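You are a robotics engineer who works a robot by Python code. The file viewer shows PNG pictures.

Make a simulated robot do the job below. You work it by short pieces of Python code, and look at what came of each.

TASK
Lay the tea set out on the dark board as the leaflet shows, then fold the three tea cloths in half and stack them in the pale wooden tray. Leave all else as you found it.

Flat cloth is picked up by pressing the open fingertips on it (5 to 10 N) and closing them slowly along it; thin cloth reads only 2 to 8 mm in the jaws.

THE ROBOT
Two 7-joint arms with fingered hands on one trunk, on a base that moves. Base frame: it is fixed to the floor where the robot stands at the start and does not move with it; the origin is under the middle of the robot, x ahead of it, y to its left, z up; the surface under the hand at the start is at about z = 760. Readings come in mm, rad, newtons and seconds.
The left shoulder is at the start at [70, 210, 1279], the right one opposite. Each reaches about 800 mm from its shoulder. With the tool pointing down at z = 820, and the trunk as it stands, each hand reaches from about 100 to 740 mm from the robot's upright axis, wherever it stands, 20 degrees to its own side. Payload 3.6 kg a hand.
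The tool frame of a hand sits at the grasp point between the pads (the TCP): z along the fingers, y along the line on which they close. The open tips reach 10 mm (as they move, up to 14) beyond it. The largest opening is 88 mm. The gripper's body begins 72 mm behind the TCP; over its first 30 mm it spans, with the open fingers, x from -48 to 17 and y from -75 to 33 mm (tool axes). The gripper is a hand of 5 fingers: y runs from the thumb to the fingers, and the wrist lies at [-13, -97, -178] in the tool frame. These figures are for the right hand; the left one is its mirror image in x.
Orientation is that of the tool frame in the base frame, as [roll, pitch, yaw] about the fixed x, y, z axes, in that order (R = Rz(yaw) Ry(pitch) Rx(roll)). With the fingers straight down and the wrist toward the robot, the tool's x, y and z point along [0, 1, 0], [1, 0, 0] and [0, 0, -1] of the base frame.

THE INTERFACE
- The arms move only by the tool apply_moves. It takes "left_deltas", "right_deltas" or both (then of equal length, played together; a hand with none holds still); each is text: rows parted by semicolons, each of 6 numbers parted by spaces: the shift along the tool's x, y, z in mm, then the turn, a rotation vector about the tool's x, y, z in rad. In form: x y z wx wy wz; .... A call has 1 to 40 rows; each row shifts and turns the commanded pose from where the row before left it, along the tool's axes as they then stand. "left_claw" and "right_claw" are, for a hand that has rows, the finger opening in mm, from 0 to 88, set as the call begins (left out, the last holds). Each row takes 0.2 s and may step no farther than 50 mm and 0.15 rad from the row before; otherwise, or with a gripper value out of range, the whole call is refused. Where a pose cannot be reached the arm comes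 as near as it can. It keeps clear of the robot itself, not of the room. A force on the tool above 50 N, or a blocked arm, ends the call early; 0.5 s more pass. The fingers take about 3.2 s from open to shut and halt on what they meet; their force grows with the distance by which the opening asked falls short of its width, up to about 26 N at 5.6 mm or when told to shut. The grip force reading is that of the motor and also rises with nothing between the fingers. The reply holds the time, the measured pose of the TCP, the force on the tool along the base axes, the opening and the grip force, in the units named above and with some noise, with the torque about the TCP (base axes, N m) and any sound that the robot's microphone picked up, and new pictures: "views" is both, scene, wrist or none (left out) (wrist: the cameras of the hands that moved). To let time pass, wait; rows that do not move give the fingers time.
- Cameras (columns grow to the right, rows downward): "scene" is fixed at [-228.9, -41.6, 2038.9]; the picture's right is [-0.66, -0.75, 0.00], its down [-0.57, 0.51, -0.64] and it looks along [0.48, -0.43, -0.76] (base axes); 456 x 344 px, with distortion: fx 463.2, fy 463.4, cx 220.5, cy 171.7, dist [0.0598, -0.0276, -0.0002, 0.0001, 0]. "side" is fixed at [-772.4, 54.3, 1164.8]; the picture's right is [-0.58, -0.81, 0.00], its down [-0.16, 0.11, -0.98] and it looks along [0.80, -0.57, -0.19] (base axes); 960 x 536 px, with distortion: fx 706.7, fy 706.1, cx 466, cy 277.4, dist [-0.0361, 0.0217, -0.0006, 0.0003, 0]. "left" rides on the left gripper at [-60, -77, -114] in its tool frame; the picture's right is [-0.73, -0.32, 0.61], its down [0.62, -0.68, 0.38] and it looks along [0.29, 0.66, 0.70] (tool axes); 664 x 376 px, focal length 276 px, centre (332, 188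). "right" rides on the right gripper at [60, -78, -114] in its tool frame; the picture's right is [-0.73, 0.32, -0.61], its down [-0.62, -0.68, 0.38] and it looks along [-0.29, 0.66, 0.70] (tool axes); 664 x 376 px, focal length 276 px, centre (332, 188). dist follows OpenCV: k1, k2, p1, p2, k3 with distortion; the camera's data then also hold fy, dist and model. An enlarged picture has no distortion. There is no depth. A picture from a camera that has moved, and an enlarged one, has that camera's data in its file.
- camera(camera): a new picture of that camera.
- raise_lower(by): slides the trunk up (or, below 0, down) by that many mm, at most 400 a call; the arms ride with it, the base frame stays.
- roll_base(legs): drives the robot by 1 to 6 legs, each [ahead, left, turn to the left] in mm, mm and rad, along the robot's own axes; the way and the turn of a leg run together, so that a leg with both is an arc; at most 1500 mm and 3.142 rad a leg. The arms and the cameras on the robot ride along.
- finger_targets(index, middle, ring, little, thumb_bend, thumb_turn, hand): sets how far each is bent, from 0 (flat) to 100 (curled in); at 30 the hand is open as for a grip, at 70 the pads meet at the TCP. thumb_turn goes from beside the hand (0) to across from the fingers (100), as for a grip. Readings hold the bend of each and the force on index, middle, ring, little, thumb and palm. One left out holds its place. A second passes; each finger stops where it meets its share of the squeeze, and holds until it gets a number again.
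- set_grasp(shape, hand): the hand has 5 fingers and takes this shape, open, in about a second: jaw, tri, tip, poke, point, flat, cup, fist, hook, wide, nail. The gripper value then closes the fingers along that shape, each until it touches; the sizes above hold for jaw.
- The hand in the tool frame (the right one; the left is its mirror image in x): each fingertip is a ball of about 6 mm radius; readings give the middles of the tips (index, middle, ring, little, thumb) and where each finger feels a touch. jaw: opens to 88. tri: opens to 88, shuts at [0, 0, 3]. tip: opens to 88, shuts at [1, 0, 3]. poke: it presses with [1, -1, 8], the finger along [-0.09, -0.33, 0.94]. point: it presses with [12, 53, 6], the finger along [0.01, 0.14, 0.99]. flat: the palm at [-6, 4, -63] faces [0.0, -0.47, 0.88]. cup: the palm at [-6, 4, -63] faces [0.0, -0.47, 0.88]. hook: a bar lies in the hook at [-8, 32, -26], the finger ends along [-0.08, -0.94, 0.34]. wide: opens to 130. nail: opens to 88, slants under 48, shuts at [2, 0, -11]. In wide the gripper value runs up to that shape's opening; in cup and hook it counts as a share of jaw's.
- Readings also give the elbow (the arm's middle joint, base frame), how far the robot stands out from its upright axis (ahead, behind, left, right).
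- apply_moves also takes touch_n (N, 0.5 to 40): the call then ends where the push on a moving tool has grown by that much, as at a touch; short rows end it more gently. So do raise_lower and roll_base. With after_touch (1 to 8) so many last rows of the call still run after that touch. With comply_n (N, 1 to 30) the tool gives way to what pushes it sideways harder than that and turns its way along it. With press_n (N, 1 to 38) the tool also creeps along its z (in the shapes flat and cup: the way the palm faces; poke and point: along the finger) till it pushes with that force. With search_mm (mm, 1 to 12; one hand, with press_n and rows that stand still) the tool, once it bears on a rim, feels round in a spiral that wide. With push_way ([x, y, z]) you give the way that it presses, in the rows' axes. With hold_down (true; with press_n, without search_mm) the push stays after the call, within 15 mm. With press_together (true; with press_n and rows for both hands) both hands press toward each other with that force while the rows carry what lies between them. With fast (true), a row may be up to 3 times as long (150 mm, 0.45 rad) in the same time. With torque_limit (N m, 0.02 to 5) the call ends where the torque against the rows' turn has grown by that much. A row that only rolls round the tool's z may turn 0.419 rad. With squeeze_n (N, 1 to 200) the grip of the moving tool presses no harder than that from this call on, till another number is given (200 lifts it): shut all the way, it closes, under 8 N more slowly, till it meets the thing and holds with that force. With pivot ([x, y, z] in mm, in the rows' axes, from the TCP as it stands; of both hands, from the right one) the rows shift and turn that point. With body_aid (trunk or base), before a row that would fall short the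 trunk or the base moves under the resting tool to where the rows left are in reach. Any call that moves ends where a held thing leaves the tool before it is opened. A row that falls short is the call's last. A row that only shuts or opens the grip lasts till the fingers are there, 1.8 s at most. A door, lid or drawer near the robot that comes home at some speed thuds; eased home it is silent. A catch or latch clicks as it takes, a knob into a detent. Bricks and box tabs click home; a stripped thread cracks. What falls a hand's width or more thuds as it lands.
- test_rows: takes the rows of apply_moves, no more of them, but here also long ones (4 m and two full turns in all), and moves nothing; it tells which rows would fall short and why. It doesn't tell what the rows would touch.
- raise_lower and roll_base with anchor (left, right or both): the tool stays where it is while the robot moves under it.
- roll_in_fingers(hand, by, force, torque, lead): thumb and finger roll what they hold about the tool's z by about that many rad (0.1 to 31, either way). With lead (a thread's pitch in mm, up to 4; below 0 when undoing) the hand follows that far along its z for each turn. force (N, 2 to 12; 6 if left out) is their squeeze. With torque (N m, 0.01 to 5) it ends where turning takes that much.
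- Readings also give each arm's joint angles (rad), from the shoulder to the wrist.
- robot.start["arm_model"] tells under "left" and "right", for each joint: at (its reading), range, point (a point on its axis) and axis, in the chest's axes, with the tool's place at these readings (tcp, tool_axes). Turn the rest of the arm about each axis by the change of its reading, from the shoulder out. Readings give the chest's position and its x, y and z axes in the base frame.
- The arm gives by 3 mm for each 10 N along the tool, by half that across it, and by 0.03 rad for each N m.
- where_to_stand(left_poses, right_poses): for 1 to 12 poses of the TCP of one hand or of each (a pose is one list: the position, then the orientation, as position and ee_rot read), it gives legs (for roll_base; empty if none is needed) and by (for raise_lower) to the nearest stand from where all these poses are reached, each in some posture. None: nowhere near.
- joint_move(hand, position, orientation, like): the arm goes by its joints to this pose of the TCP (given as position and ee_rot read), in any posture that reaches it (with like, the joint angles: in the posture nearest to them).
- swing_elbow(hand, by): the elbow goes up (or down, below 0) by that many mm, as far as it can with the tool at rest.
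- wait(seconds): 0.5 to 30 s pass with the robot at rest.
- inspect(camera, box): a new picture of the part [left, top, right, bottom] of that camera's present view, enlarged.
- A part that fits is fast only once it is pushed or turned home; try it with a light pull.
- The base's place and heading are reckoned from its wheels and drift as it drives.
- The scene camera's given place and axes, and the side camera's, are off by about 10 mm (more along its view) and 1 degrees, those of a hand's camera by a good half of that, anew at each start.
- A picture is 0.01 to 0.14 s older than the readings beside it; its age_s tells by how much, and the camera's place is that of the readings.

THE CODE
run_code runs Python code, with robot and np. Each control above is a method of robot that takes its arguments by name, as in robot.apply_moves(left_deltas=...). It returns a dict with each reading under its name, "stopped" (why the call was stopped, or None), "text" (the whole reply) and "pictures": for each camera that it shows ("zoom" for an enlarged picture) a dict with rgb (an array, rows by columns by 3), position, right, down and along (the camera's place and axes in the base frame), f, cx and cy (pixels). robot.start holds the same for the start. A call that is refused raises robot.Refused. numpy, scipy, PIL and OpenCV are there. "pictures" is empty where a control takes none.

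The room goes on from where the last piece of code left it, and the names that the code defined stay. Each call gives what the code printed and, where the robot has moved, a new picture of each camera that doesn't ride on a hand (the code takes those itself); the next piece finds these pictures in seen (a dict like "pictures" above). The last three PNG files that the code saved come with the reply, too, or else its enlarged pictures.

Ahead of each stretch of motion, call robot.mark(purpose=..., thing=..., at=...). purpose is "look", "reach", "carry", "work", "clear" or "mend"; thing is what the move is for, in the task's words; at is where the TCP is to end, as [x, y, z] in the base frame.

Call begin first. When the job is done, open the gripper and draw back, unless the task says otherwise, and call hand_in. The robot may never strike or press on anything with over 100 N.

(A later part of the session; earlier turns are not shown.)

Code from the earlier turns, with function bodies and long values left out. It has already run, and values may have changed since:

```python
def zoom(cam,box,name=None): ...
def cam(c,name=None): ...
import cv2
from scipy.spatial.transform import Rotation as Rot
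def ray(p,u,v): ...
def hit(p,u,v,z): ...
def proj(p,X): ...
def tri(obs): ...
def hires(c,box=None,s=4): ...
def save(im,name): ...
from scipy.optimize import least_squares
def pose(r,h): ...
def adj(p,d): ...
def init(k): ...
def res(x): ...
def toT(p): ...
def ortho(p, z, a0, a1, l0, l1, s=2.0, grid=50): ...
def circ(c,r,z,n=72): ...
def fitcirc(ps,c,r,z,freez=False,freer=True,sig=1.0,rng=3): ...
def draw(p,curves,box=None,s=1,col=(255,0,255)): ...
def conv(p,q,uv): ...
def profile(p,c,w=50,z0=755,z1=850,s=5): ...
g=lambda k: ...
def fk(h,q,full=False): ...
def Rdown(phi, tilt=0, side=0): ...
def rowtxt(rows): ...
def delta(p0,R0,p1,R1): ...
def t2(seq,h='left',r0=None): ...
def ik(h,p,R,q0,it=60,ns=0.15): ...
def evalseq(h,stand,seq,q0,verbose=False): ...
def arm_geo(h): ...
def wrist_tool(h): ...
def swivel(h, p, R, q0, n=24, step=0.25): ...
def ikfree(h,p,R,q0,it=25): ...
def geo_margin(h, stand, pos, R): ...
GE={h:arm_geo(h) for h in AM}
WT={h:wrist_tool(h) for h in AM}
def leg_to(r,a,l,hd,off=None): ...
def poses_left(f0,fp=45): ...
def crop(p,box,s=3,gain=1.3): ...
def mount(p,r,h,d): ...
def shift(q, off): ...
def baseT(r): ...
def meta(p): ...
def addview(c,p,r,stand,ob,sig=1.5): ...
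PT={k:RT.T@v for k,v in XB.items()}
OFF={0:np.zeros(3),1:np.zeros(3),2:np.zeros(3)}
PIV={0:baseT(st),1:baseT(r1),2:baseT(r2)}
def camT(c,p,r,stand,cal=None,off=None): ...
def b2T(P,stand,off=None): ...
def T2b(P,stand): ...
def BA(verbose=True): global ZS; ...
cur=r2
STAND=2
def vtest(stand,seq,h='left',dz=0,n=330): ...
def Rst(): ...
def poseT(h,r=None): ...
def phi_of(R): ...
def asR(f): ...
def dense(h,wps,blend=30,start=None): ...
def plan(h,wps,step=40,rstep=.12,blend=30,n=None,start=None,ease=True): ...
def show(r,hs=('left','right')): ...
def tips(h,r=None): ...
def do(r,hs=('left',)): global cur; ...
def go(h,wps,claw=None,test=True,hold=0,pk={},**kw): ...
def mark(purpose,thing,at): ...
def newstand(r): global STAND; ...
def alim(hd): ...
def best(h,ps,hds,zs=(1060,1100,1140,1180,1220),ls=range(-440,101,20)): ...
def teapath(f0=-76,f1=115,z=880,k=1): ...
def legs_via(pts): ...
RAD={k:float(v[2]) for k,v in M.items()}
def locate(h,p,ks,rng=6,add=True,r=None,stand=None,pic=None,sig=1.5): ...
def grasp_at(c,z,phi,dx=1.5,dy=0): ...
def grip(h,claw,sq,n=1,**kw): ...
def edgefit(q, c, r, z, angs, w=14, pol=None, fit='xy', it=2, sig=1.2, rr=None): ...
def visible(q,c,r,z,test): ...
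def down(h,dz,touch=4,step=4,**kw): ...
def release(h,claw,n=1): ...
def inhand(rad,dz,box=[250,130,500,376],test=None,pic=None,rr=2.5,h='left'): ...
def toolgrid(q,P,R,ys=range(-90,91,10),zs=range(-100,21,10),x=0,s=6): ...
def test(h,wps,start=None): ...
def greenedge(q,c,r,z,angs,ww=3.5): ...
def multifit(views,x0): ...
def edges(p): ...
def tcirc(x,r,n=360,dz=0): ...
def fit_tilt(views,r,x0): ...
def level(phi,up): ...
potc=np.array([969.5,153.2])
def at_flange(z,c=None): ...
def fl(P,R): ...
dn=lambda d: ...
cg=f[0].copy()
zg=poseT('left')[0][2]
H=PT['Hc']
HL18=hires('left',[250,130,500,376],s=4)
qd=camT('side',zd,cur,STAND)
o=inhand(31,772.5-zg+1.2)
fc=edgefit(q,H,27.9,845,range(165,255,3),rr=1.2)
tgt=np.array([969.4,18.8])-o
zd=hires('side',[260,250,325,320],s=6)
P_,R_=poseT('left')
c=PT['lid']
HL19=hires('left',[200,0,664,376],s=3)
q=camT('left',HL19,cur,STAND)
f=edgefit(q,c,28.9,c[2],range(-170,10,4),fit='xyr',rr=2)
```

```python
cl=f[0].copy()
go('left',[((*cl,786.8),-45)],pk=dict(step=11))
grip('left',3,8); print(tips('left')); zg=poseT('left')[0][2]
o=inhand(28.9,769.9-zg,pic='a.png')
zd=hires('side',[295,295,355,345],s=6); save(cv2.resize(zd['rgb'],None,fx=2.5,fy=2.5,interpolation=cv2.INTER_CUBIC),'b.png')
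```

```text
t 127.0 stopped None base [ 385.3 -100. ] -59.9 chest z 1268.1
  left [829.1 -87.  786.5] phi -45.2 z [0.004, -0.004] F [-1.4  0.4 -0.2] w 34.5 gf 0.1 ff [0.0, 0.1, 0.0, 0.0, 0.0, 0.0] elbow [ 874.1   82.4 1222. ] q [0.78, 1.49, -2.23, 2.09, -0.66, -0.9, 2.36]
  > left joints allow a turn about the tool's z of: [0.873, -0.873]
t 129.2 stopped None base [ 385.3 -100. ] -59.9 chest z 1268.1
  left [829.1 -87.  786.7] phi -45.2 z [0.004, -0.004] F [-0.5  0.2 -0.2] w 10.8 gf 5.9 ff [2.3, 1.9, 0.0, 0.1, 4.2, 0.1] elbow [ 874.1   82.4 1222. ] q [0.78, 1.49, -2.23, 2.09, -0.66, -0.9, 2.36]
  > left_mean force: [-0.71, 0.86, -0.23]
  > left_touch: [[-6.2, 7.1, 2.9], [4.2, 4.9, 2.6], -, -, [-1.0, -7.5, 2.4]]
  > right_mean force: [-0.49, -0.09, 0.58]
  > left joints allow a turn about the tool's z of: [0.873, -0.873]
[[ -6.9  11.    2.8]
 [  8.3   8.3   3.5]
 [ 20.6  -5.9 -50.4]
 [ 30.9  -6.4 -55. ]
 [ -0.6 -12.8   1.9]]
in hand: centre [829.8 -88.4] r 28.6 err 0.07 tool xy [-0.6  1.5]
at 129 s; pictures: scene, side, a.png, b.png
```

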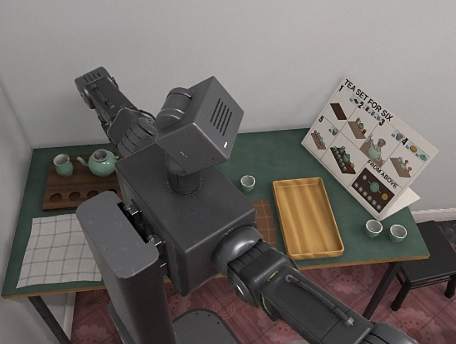

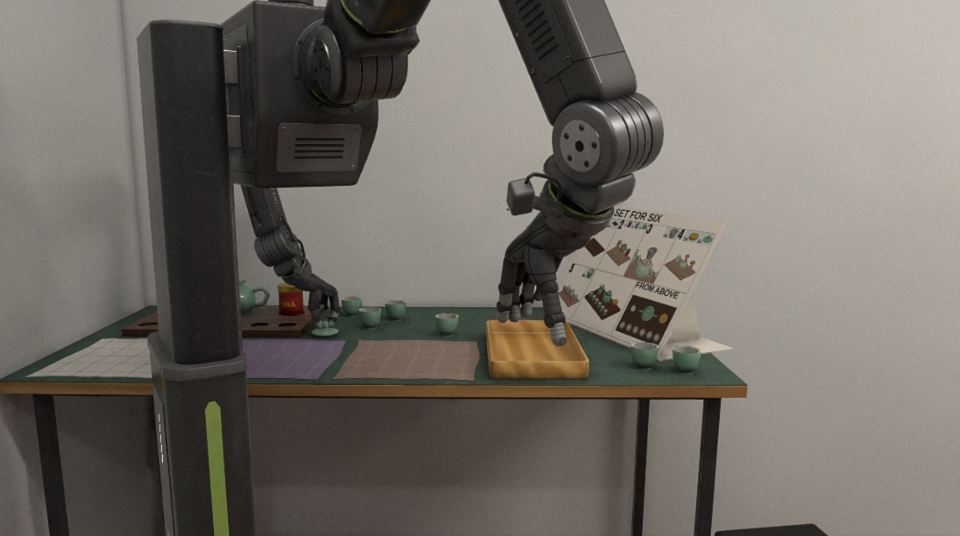

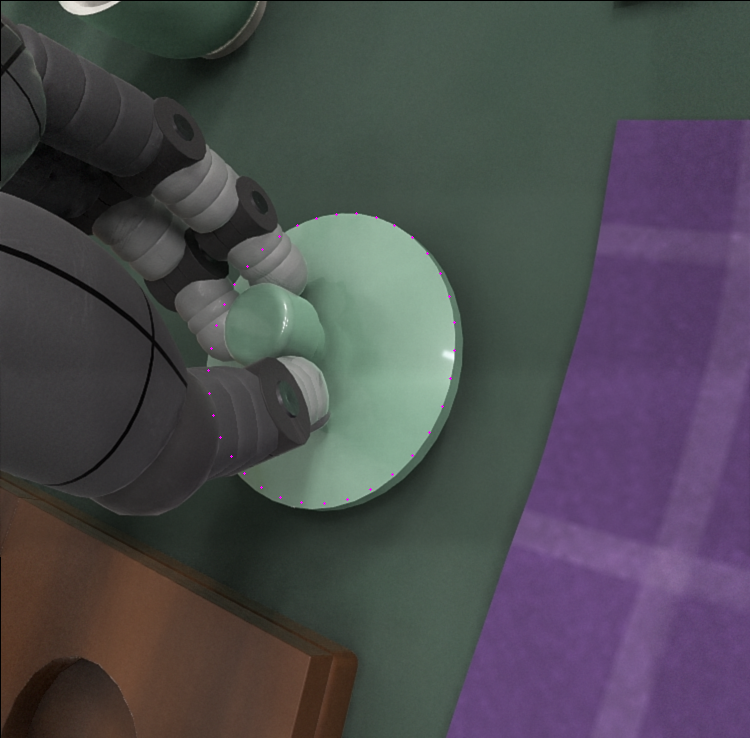

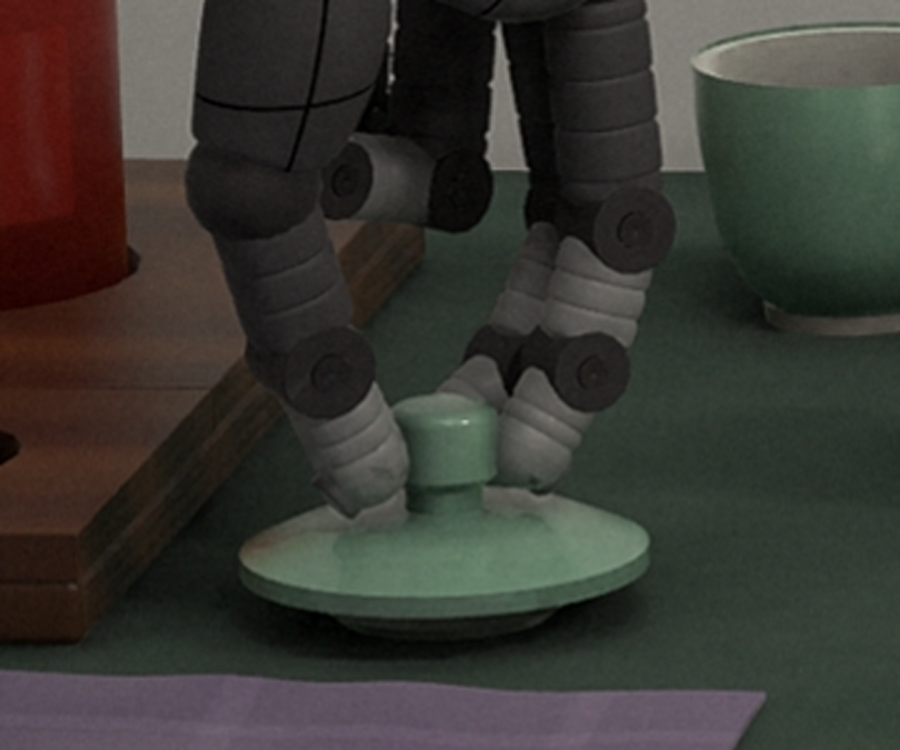

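```python
mark('carry','teapot lid',(*potc,871))
wp=[((*cl,835),-45),((875,-15,898),-35),((958,135,912),-12),((*potc,908),-10),((*potc,897),-10)]
print(test('left',wp+[((*potc,868),-10)]))
go('left',wp,pk=dict(blend=22,step=34))
o=inhand(28.9,769.9-zg)
HL20=hires('left',[250,130,500,376],s=4); r20=cur; q=camT('left',HL20,cur,STAND); P_,R_=poseT('left')
fs=edgefit(q,potc,29.3,851.3,range(170,290,3),rr=2.5); print(fs)
save(draw(q,[circ(P_[:2]+o,28.9,P_[2]+769.9-zg,36),circ(fs[0],29.3,851.3,36)]),'a.png')
zs=hires('scene',[60,120,136,190],s=6); qs=camT('scene',zs,cur,STAND)
save(draw(qs,[circ(P_[:2]+o,28.9,P_[2]+769.9-zg,24),circ(fs[0],29.3,851.3,24)],[100,80,380,330],3.5),'b.png')
```

```text
every row is in reach
t 132.3 stopped None base [ 385.3 -100. ] -59.9 chest z 1267.9
  left [968.6 154.1 897.1] phi -9.9 z [-0.0, 0.002] F [ 0.9 -0.9  1.2] w 10.3 gf 7.7 ff [3.7, 3.2, 0.0, 0.0, 6.1, 0.0] elbow [ 742.5  211.6 1334. ] q [1.07, 2.23, -2.25, 1.83, -0.68, -0.23, 2.62]
  > left_touch: [[-6.1, 7.9, 3.3], [4.2, 4.5, 3.2], -, -, [-0.5, -7.2, 2.4]]
  > left joints allow a turn about the tool's z of: [5.585, -3.316]
in hand: centre [969.8 150.4] r 27.1 err 0.23 tool xy [-3.4  1.8]
(array([967.8, 152.2]), 29.3, np.float64(0.05))
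at 132 s; pictures: scene, side, a.png, b.png
```

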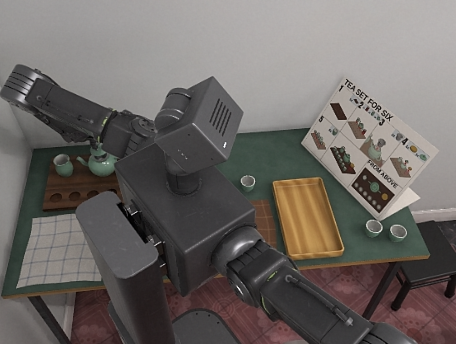

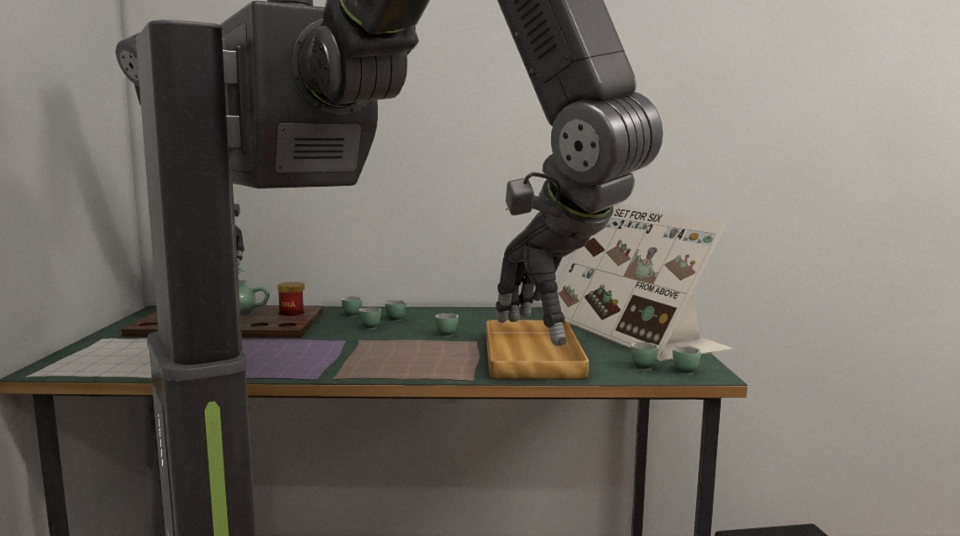

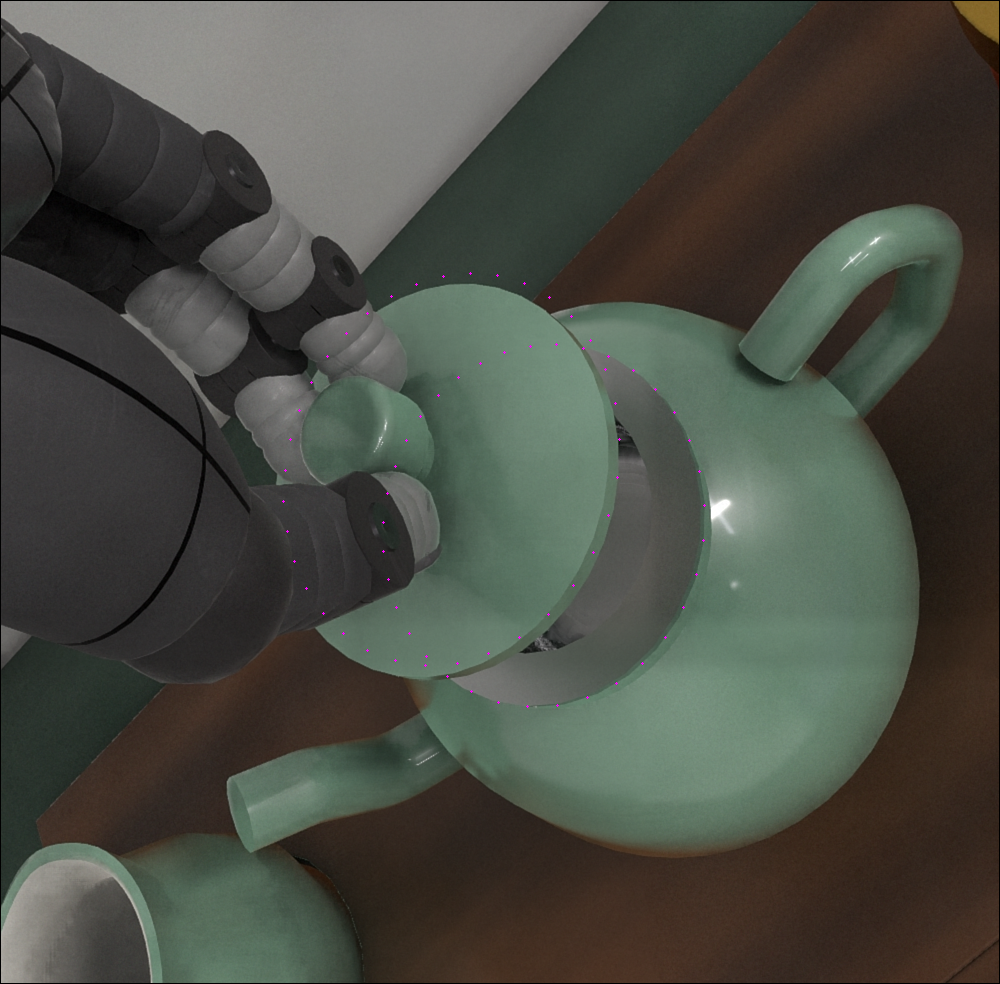

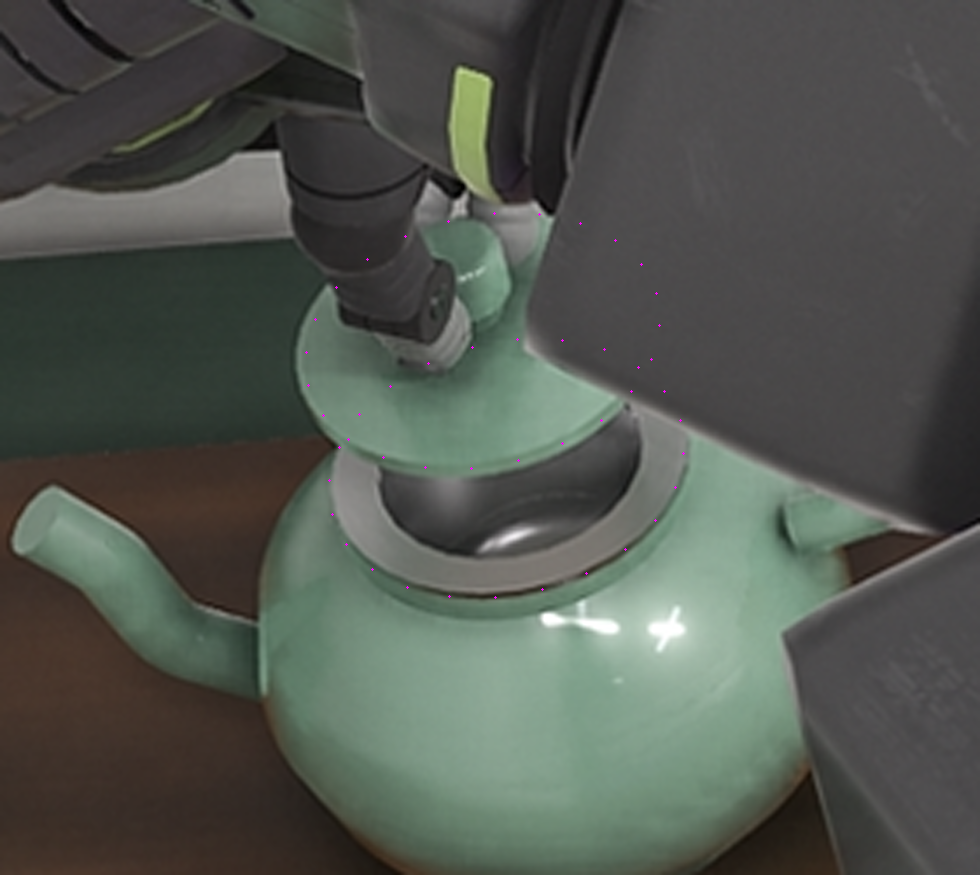

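```python
tgt=np.array([967.0,153.0])
go('left',[((*tgt,888),-10),((*tgt,881),-10)],pk=dict(step=8,blend=5))
print(test('left',[((*tgt,866),-10)]))
down('left',15,3,3)
zs=hires('scene',[60,120,136,190],s=6); save(cv2.resize(zs['rgb'][80:330,100:380],None,fx=3,fy=3,interpolation=cv2.INTER_CUBIC),'a.png')
zd=hires('side',[225,255,285,320],s=6); save(cv2.resize(zd['rgb'],None,fx=2.5,fy=2.5,interpolation=cv2.INTER_CUBIC),'b.png')
```

```text
t 133.5 stopped None base [ 385.3 -100. ] -59.9 chest z 1267.9
  left [967.1 153.4 881.1] phi -9.9 z [-0.0, 0.002] F [ 1.8 -0.6  1.3] w 10.1 gf 8.1 ff [3.1, 2.9, 0.1, 0.0, 6.0, 0.0] elbow [ 745.5  212.6 1320. ] q [1.13, 2.2, -2.32, 1.8, -0.69, -0.25, 2.61]
  > left_touch: [[-5.7, 6.9, 3.3], [4.4, 5.1, 3.0], -, -, [-0.7, -6.4, 1.6]]
  > left joints allow a turn about the tool's z of: [5.585, -2.967]
every row is in reach
t 135.2 stopped stopped in row 5 (left hand): the force on the tool changed by as much as was asked; the commanded pose now lies on the row's line, as far along as the tool got base [ 385.3 -100. ] -59.9 chest z 1267.9
  left [966.7 153.6 870. ] phi -9.9 z [-0.0, 0.002] F [-0.6 -0.5  0. ] w 10.1 gf 7.9 ff [3.8, 3.1, 0.0, 0.0, 6.5, 0.0] elbow [ 747.1  213.8 1310. ] q [1.18, 2.19, -2.37, 1.78, -0.7, -0.25, 2.61]
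  > left_touch: [[-5.7, 7.7, 3.5], [4.0, 3.6, 2.8], -, -, [-0.5, -7.1, 1.5]]
  > left joints allow a turn about the tool's z of: [1.92, -2.967]
  > stopped in row 5 (left hand): the force on the tool changed by as much as was asked; the commanded pose now lies on the row's line, as far along as the tool got
at 135 s; pictures: scene, side, a.png, b.png
```

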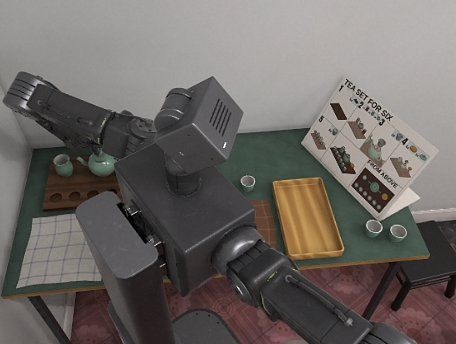

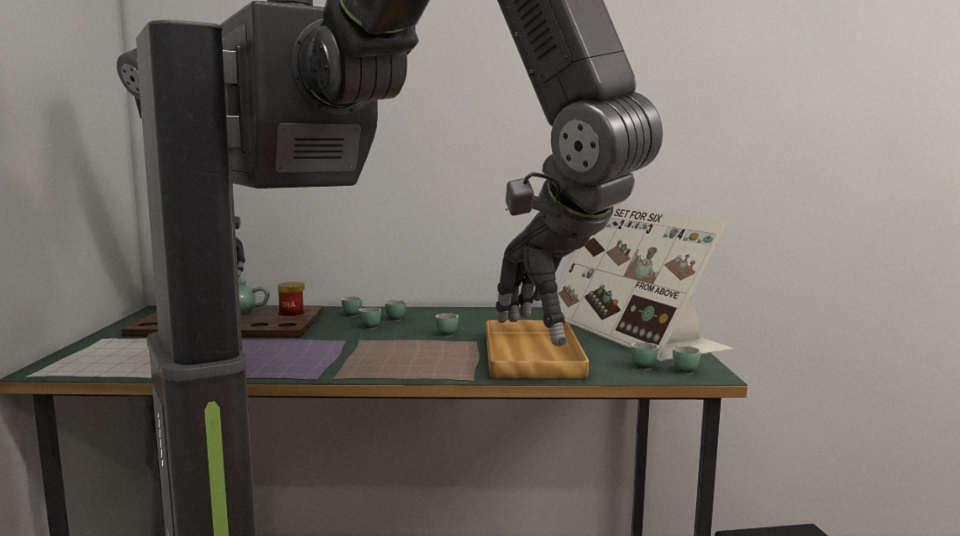

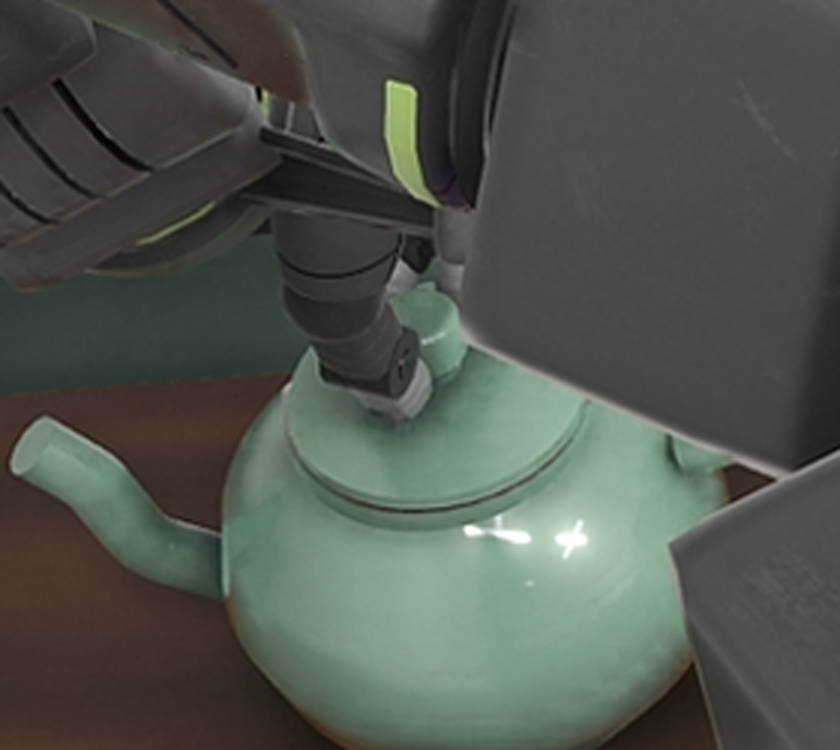

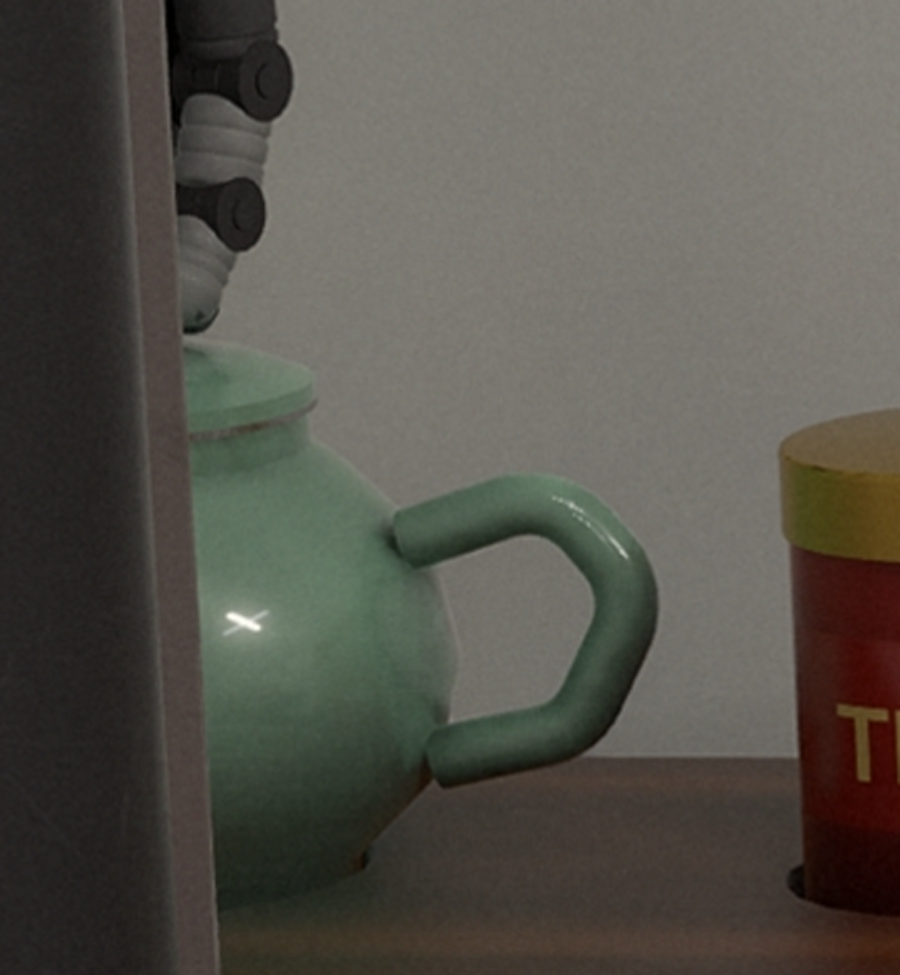

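```python
P_,R_=poseT('left')
def cuptest(k,hk,f0,f1,pre=[]):
    c=PT[k]; H=PT[hk]
    return test('left',pre+[((c[0],c[1],850),f0),((c[0],c[1],795),f0),((c[0],c[1],860),f0),((860,-40,870),(f0+f1)/2),((H[0],H[1],865),f1),((H[0],H[1],802),f1),((H[0],H[1],850),f1)])[:150]
pre=[(P_+[0,0,35],-10)]
for hk in('H0','H1','H2','H3'):
    for f1 in(-20,10,40): print(hk,f1,cuptest('c1',hk,-30,f1,pre))
```

```text
H0 -20 left hand would fall short: row 6, 7, 8 (row 6: joint 3, 7 at its end (1 is at the shoulder); short by 136.0 mm and 0.017 rad; another posture of the 
H0 10 left hand would fall short: row 6, 7, 8 (row 6: joint 2, 3 at its end (1 is at the shoulder); short by 25.0 mm and 0.017 rad; another posture of the a
H0 40 left hand would fall short: row 6, 7, 8 (row 6: joint 3, 7 at its end (1 is at the shoulder); short by 75.0 mm and 0.122 rad; another posture of the a
H1 -20 left hand would fall short: row 6, 7, 8 (row 6: joint 3, 7 at its end (1 is at the shoulder); short by 70.0 mm and 0.017 rad; another posture of the a
H1 10 left hand would fall short: row 6, 7, 8 (row 6: joint 3, 7 at its end (1 is at the shoulder); short by 61.0 mm and 0.07 rad; another posture of the ar
H1 40 left hand would fall short: row 7 (row 7: joint 2, 3 at its end (1 is at the shoulder); short by 36.0 mm and 0.0 rad; another posture of the arm reach
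H2 -20 left hand would fall short: row 7 (row 7: joint 2, 3, 7 at its end (1 is at the shoulder); short by 45.0 mm and 0.0 rad; another posture of the arm re
H2 10 left hand would fall short: row 7, 8 (row 7: joint 3, 7 at its end (1 is at the shoulder); short by 63.0 mm and 0.0 rad; another posture of the arm re
H2 40 left hand would fall short: row 7 (row 7: joint 3, 7 at its end (1 is at the shoulder); short by 39.0 mm and 0.0 rad; another posture of the arm reach
H3 -20 left hand would fall short: row 7 (row 7: joint 3, 7 at its end (1 is at the shoulder); short by 22.0 mm and 0.0 rad; another posture of the arm reach
H3 10 left hand would fall short: row 7 (row 7: joint 3, 7 at its end (1 is at the shoulder); short by 22.0 mm and 0.0 rad; another posture of the arm reach
H3 40 left hand would fall short: row 7 (row 7: joint 3, 7 at its end (1 is at the shoulder); short by 22.0 mm and 0.0 rad; another posture of the arm reach
at 135 s; pictures: scene, side
```

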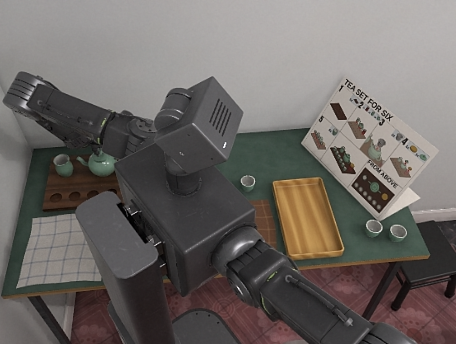

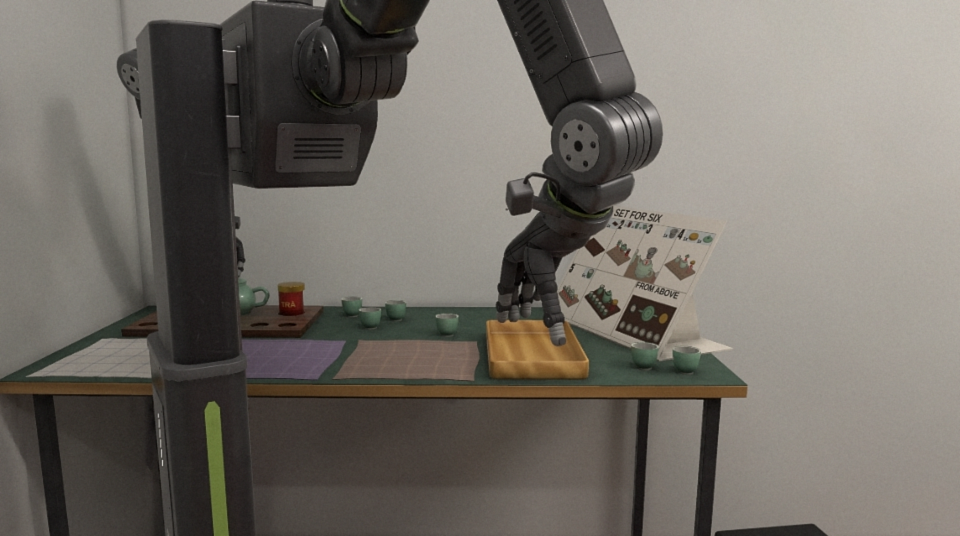

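```python
def elbow_maxl(stand,pos,R,h='left'):
    a,l,hd,zc=stand; Rb=Rot.from_euler('z',hd,degrees=True).as_matrix(); S,l1,l2=GE[h]; S=Rb@S+[a,l,zc]; W=np.array(pos)+R@WT[h][0]
    d=np.linalg.norm(W-S); u=(W-S)/d; x=(l1*l1-l2*l2+d*d)/(2*d); r=np.sqrt(max(0,l1*l1-x*x))
    return S[1]+u[1]*x+r*np.sqrt(1-u[1]**2),d
for s_ in [(385,-110,-10),(385,-110,-15),(400,-112,-20),(420,-115,-20),(340,-110,-20),(340,-110,-30),(385,-110,-30),(350,-110,-40)]:
    s4=s_+(1268,)
    e=[elbow_maxl(s4,(PT[k][0],PT[k][1],z),Rdown(f))[0] for k,f in(('H0',40),('H1',35),('H2',30)) for z in(803,860)]
    dl=[elbow_maxl(s4,(PT[k][0],PT[k][1],795),Rdown(f))[1] for k,f in(('c1',-20),('c2',-30),('c3',-30),('c4',-50),('H0',40))]
    dr=[elbow_maxl(s4,(PT[k][0],PT[k][1],z),Rdown(f),'right')[1] for k,f,z in(('c4',0,795),('c6',-50,795),('H3',42,803),('H4',42,803),('H5',42,803))]
    print(s_,'elbow l max',np.array(e),'dL',np.array(dl),'dR',np.array(dr))
print(PT['tBL'],PT['tFL'])
```

```text
(385, -110, -10) elbow l max [366.2 379.5 356.1 370.6 339.9 355.5] dL [551.2 564.5 489.9 551.9 442.8] dR [442.6 511.5 604.  567.7 535.9]
(385, -110, -15) elbow l max [362.3 374.5 353.4 367.  338.6 353.5] dL [535.1 547.9 474.5 536.5 436.1] dR [456.6 514.  617.1 581.5 550.3]
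(400, -112, -20) elbow l max [357.5 367.4 350.2 362.1 337.5 351.4] dL [507.4 520.3 448.9 512.2 423.6] dR [459.5 513.2 621.  585.4 554.2]
(420, -115, -20) elbow l max [358.2 366.9 351.6 362.5 339.7 352.9] dL [491.4 505.3 435.3 500.8 414.2] dR [444.2 506.5 610.2 573.6 541.4]
(340, -110, -20) elbow l max [344.7 358.2 336.5 350.9 322.6 338.1] dL [555.3 564.2 489.9 545.3 459. ] dR [506.8 532.2 660.  626.8 598. ]
(340, -110, -30) elbow l max [328.9 340.1 323.1 335.6 312.5 326.5] dL [526.1 532.4 460.4 513.1 453. ] dR [538.2 549.6 684.3 652.8 625.6]
(385, -110, -30) elbow l max [337.6 345.9 332.5 342.8 322.8 335.3] dL [490.9 500.3 430.8 489.8 427.9] dR [501.4 533.2 652.4 619.2 590.5]
(350, -110, -40) elbow l max [306.7 315.  303.4 313.  296.3 307.9] dL [493.5 496.3 427.8 476.6 450.2] dR [561.3 568.8 697.9 668.1 642.6]
[1115.9  428.2  759. ] [517.9 429.1 759. ]
at 135 s; pictures: none, as the robot has not moved
```

```python
def cupseq(k,hk,f0,f1,mid=None):
    c=PT[k]; H=PT[hk]
    return [((c[0],c[1],845),f0),((c[0],c[1],795),f0),((c[0],c[1],860),f0),(mid or (860,-40,875),(f0+f1)/2),((H[0],H[1],865),f1),((H[0],H[1],802),f1),((H[0],H[1],850),f1)]
for s_ in [(415,-112,-18),(390,-112,-12),(400,-112,-15)]:
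    for sq,h in ((cupseq('c1','H0',-20,30)+cupseq('c2','H1',-30,25),'left'),(cupseq('c3','H2',-30,15)+cupseq('c4','H3',-50,5),'left'),(cupseq('c5','H4',-20,42,(720,-300,875)),'right'),(cupseq('c6','H5',-35,42,(720,-300,875)),'right')):
        print(s_,h,vtest(s_,sq,h,n=170))
```

```text
(415, -112, -18) left every row is in reach
(415, -112, -18) left every row is in reach
(415, -112, -18) right right hand would fall short: row 5, 6, 7 (row 5: the arm would meet the robot's body; short by 29.0 mm and 0.035 rad; the last pose is in reach with the trunk moved by -1
(415, -112, -18) right every row is in reach
(390, -112, -12) left every row is in reach
(390, -112, -12) left every row is in reach
(390, -112, -12) right right hand would fall short: row 4, 5, 6, 7 (row 4: joint 1 at its end (1 is at the shoulder); short by 194.0 mm and 0.227 rad; another posture of the arm reaches the las
(390, -112, -12) right every row is in reach
(400, -112, -15) left every row is in reach
(400, -112, -15) left every row is in reach
(400, -112, -15) right right hand would fall short: row 6, 7 (row 6: the arm would meet the robot's body; short by 53.0 mm and 0.0 rad; the last pose is in reach with the trunk moved by -50.0 m
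(400, -112, -15) right every row is in reach
at 135 s; pictures: scene, side
```

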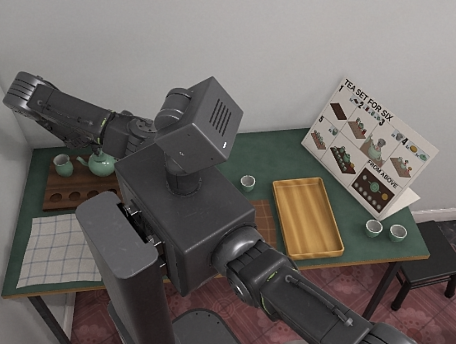

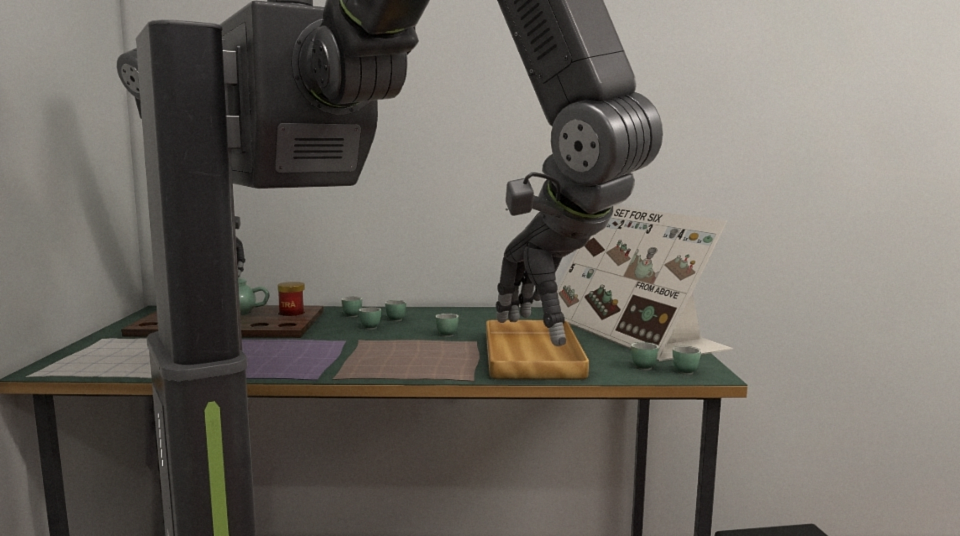

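```python
for sq in (cupseq('c1','H0',-20,30)+cupseq('c2','H1',-30,25),cupseq('c3','H2',-30,15)+cupseq('c4','H3',-50,5)): print(vtest((390,-108,-30),sq,n=170))
P_,R_=poseT('left'); c=PT['c1']
mark('clear','teapot lid',P_+[0,0,25])
release('left',30)
mark('reach','cup',(c[0],c[1],795))
go('left',[(P_+[0,0,24],-10),((985,60,898),-14),((c[0],c[1]+30,885),-20),((c[0],c[1],868),-20),((c[0],c[1],845),-20)],claw=66,pk=dict(blend=20))
r=robot.roll_base(legs=legs_via([(388,-106,-30)]),anchor='left'); newstand(r); do(r,('left','right'))
HL21=hires('left',s=3); r21=cur
q=locate('left',HL21,['c1','c2','c3'],pic='a.png',add=False)
```

```text
every row is in reach
every row is in reach
t 137.0 stopped None base [ 385.3 -100. ] -59.9 chest z 1267.9
  left [966.9 153.6 869.6] phi -9.9 z [-0.0, 0.002] F [-0.8 -0.4 -0.6] w 28.5 gf 0.1 ff [0.0, 0.0, 0.1, 0.1, 0.0, 0.0] elbow [ 747.1  213.8 1310. ] q [1.18, 2.19, -2.37, 1.78, -0.7, -0.25, 2.61]
  > left_mean force: [-0.89, 0.02, -0.38]
  > right_mean force: [-0.77, -0.23, 0.48]
  > left joints allow a turn about the tool's z of: [1.92, -2.967]
t 140.1 stopped None base [ 385.3 -100. ] -59.9 chest z 1267.9
  left [1013.6 -117.8  845.4] phi -20.0 z [-0.001, -0.004] F [-0.7 -0.2 -0.3] w 67.4 gf 0.0 ff [0.0, 0.0, 0.0, 0.0, 0.0, 0.0] elbow [ 871.7   94.1 1258. ] q [0.52, 1.62, -1.46, 1.85, 0.16, -0.62, 1.99]
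  > left joints allow a turn about the tool's z of: [0.524, -2.269]
t 144.7 stopped None base [ 386.  -107.5] -30.1 chest z 1267.8
  left [1014.1 -118.   845.6] phi -19.5 z [-0.004, -0.001] F [-3.3 -0.3 -2.5] w 67.4 gf 0.1 ff [0.1, 0.0, 0.0, 0.0, 0.1, 0.0] elbow [ 803.5  167.1 1140. ] q [0.84, 0.96, -1.35, 1.6, 0.5, -0.86, 1.2]
  right [ 243.7 -604.8  993.6] phi 54.7 z [0.001, -0.005] F [-0.5 -0.4  0.9] w 87.6 gf 0.0 ff [0.0, 0.0, 0.0, 0.0, 0.1, 0.1] elbow [ 197.1 -543.7 1427. ] q [0.13, 2.21, -1.44, 1.86, -0.09, 1.0, 0.33]
c1 [0.6 3.5] 7.56 | c2 [0.8 3.4] 8.3 | c3 [0.7 2.9] 3.88 |
at 145 s; pictures: scene, side, a.png
```

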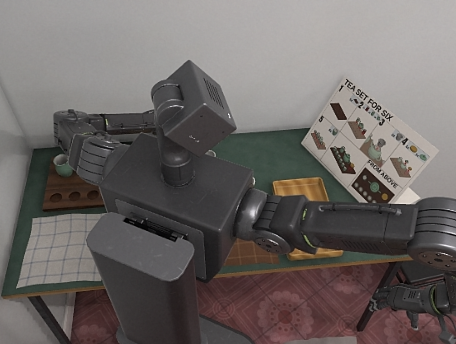

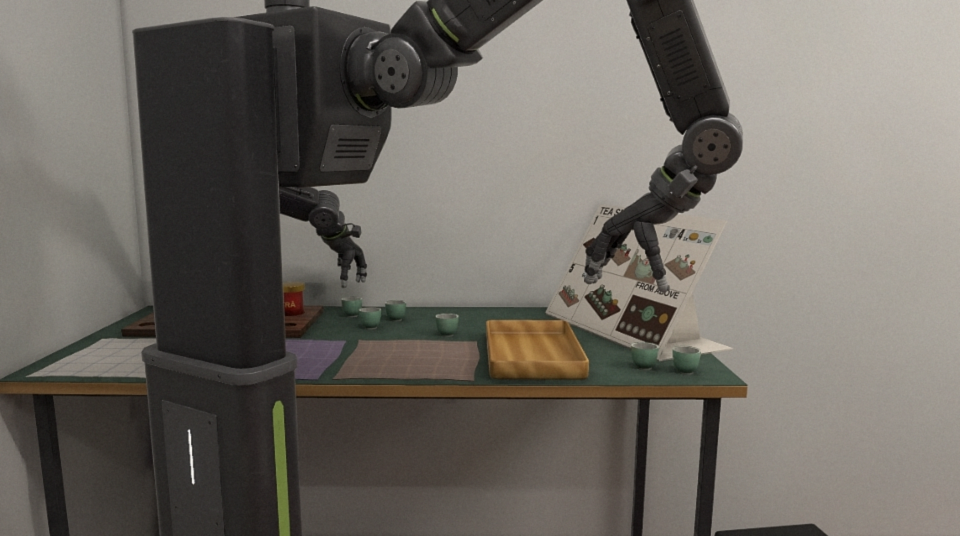

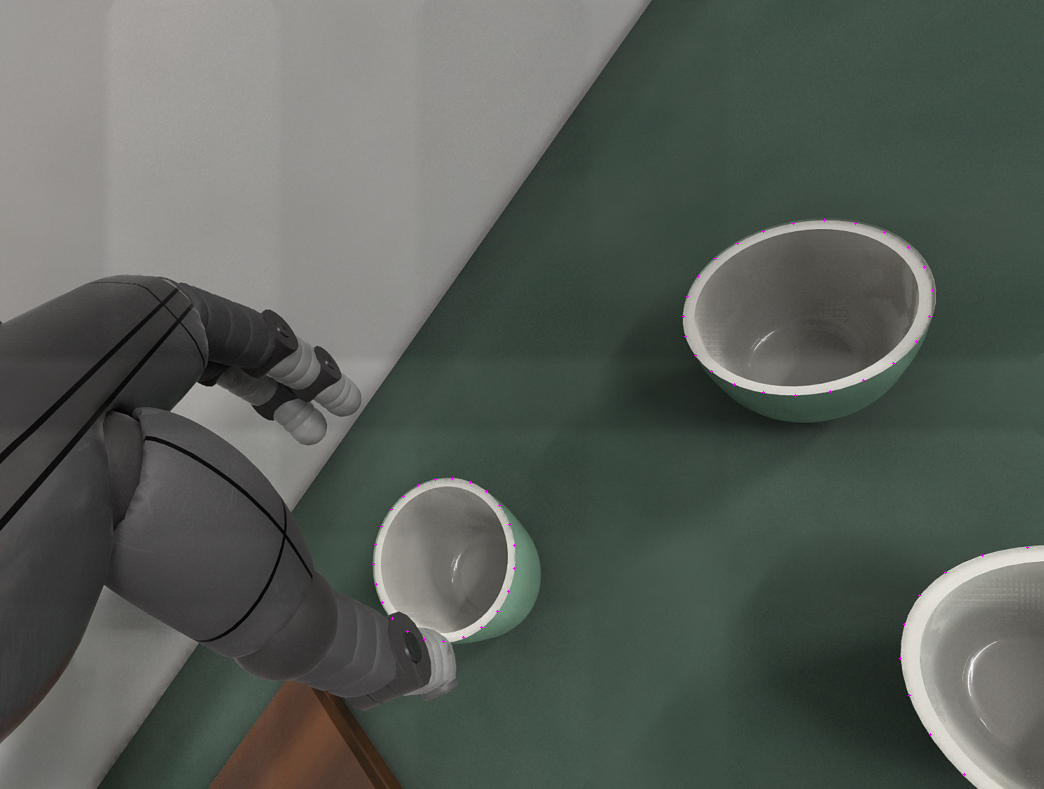

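```python
def correct(pairs,rot=True,prior=.004):
    # pairs: (seen xy in present frame, true xy); fit small rigid correction about the base axis
    c=PIV[STAND]+OFF[STAND][:2]
    def res(x):
        R=np.array([[np.cos(x[2]),-np.sin(x[2])],[np.sin(x[2]),np.cos(x[2])]])
        return np.r_[np.concatenate([(R@(np.array(s)-c)+c+x[:2]-np.array(t)[:2])/.5 for s,t in pairs]),x[:2]/2,x[2]/prior]
    x=least_squares(res,np.zeros(3),x_scale=[1,1,.001]).x; OFF[STAND]=OFF[STAND]+x; print('corrected',x[:2],round(np.degrees(x[2]),2))
correct([(PT['c1'][:2]+[.6,3.5],PT['c1']),(PT['c2'][:2]+[.8,3.4],PT['c2']),(PT['c3'][:2]+[.7,2.9],PT['c3'])])
def cupfit(h,c,z,rng=2,box=[250,130,500,376]):
    p=hires(h,box if h=='left' else [664-box[2],box[1],664-box[0],box[3]],s=3); q=camT(h,p,cur,STAND)
    x,sc=fitcirc([q],c[:2],24.8,z,freer=False,rng=rng,sig=1.2); return x[:2],q,sc
def pickcup(h,k,phi):
    c,q,sc=cupfit(h,PT[k],802.5); print('cup',c-PT[k][:2],sc)
    go(h,[((*c,797.5),phi)],pk=dict(step=16))
    grip(h,30,7)
    for i in range(2):
        if min(np.array(cur[h+'_finger forces'])[[0,1,4]])>1.5: break
        grip(h,30,7,n=2)
    return c,poseT(h)[0][2]
def overhollow(h,hk,zg,pic='a.png'):
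    P,R=poseT(h); c,q,sc=cupfit(h,P,P[2]+802.5-zg,rng=3); o=c-P[:2]
    p=hires(h,[200,0,664,376] if h=='left' else [0,0,464,376],s=3); q=camT(h,p,cur,STAND)
    print('in hand',(R.T@np.r_[o,0])[:2],sc)
    save(draw(q,[circ(PT[k],RAD[k],PT[k][2],24) for k in RAD if k[0]=='H' and k[1].isdigit()]+[circ(c,24.8,P[2]+802.5-zg,24),circ(c,14.5,P[2]+759-zg,18)]),pic)
    return o,q
c,zg=pickcup('left','c1',-20)
H=PT['H0']; mark('carry','cup',(H[0],H[1],zg+10))
go('left',[((*c,838),-20),((900,-75,852),-10),((855,30,852),0),((H[0],H[1]-35,852),27),((H[0],H[1],848),30),((H[0],H[1],836),30)],pk=dict(blend=25))
o,q=overhollow('left','H0',zg)
```

```text
corrected [-0.5 -1.3] -0.19
cup [0.1 0.1] 7.76
t 146.1 stopped None base [ 385.5 -108.8] -30.2 chest z 1267.8
  left [1012.4 -117.3  797.9] phi -19.8 z [-0.004, -0.001] F [-3.4 -0.8 -2.3] w 67.4 gf 0.1 ff [0.0, 0.0, 0.1, 0.0, 0.0, 0.0] elbow [ 797.   151.9 1117. ] q [0.76, 0.89, -1.35, 1.46, 0.42, -0.76, 1.23]
  > left joints allow a turn about the tool's z of: [0.524, -0.873]
t 147.7 stopped None base [ 385.5 -108.8] -30.2 chest z 1267.8
  left [1012.1 -117.5  797.8] phi -19.8 z [-0.004, -0.001] F [-3.9 -0.6 -2.5] w 40.7 gf 6.8 ff [3.0, 3.9, 0.0, 0.0, 6.8, 0.1] elbow [ 797.   151.9 1117. ] q [0.76, 0.89, -1.35, 1.46, 0.42, -0.76, 1.23]
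  > left_mean force: [-3.35, 1.46, -2.43]
  > left_touch: [[-6.1, 21.7, 2.9], [6.6, 21.6, 2.9], -, -, [-0.3, -24.6, 2.4]]
  > right_mean force: [-0.26, -0.2, 0.61]
  > left joints allow a turn about the tool's z of: [0.524, -0.873]
t 151.5 stopped None base [ 385.5 -108.8] -30.2 chest z 1266.6
  left [857.1 310.7 834.8] phi 29.7 z [0.007, 0.002] F [ 0.5 -0.1 -0.8] w 40.0 gf 6.4 ff [2.7, 4.0, 0.0, 0.0, 6.8, 0.0] elbow [ 698.2  310.  1295. ] q [0.34, 1.76, -1.64, 1.85, -0.16, -0.65, 2.68]
  > left_touch: [[-5.7, 22.1, 3.8], [7.1, 21.0, 3.0], -, -, [0.4, -25.0, 1.7]]
  > left joints allow a turn about the tool's z of: [0.524, -2.094]
in hand [-0.7 -0.5] 4.26
at 152 s; pictures: scene, side, a.png
```

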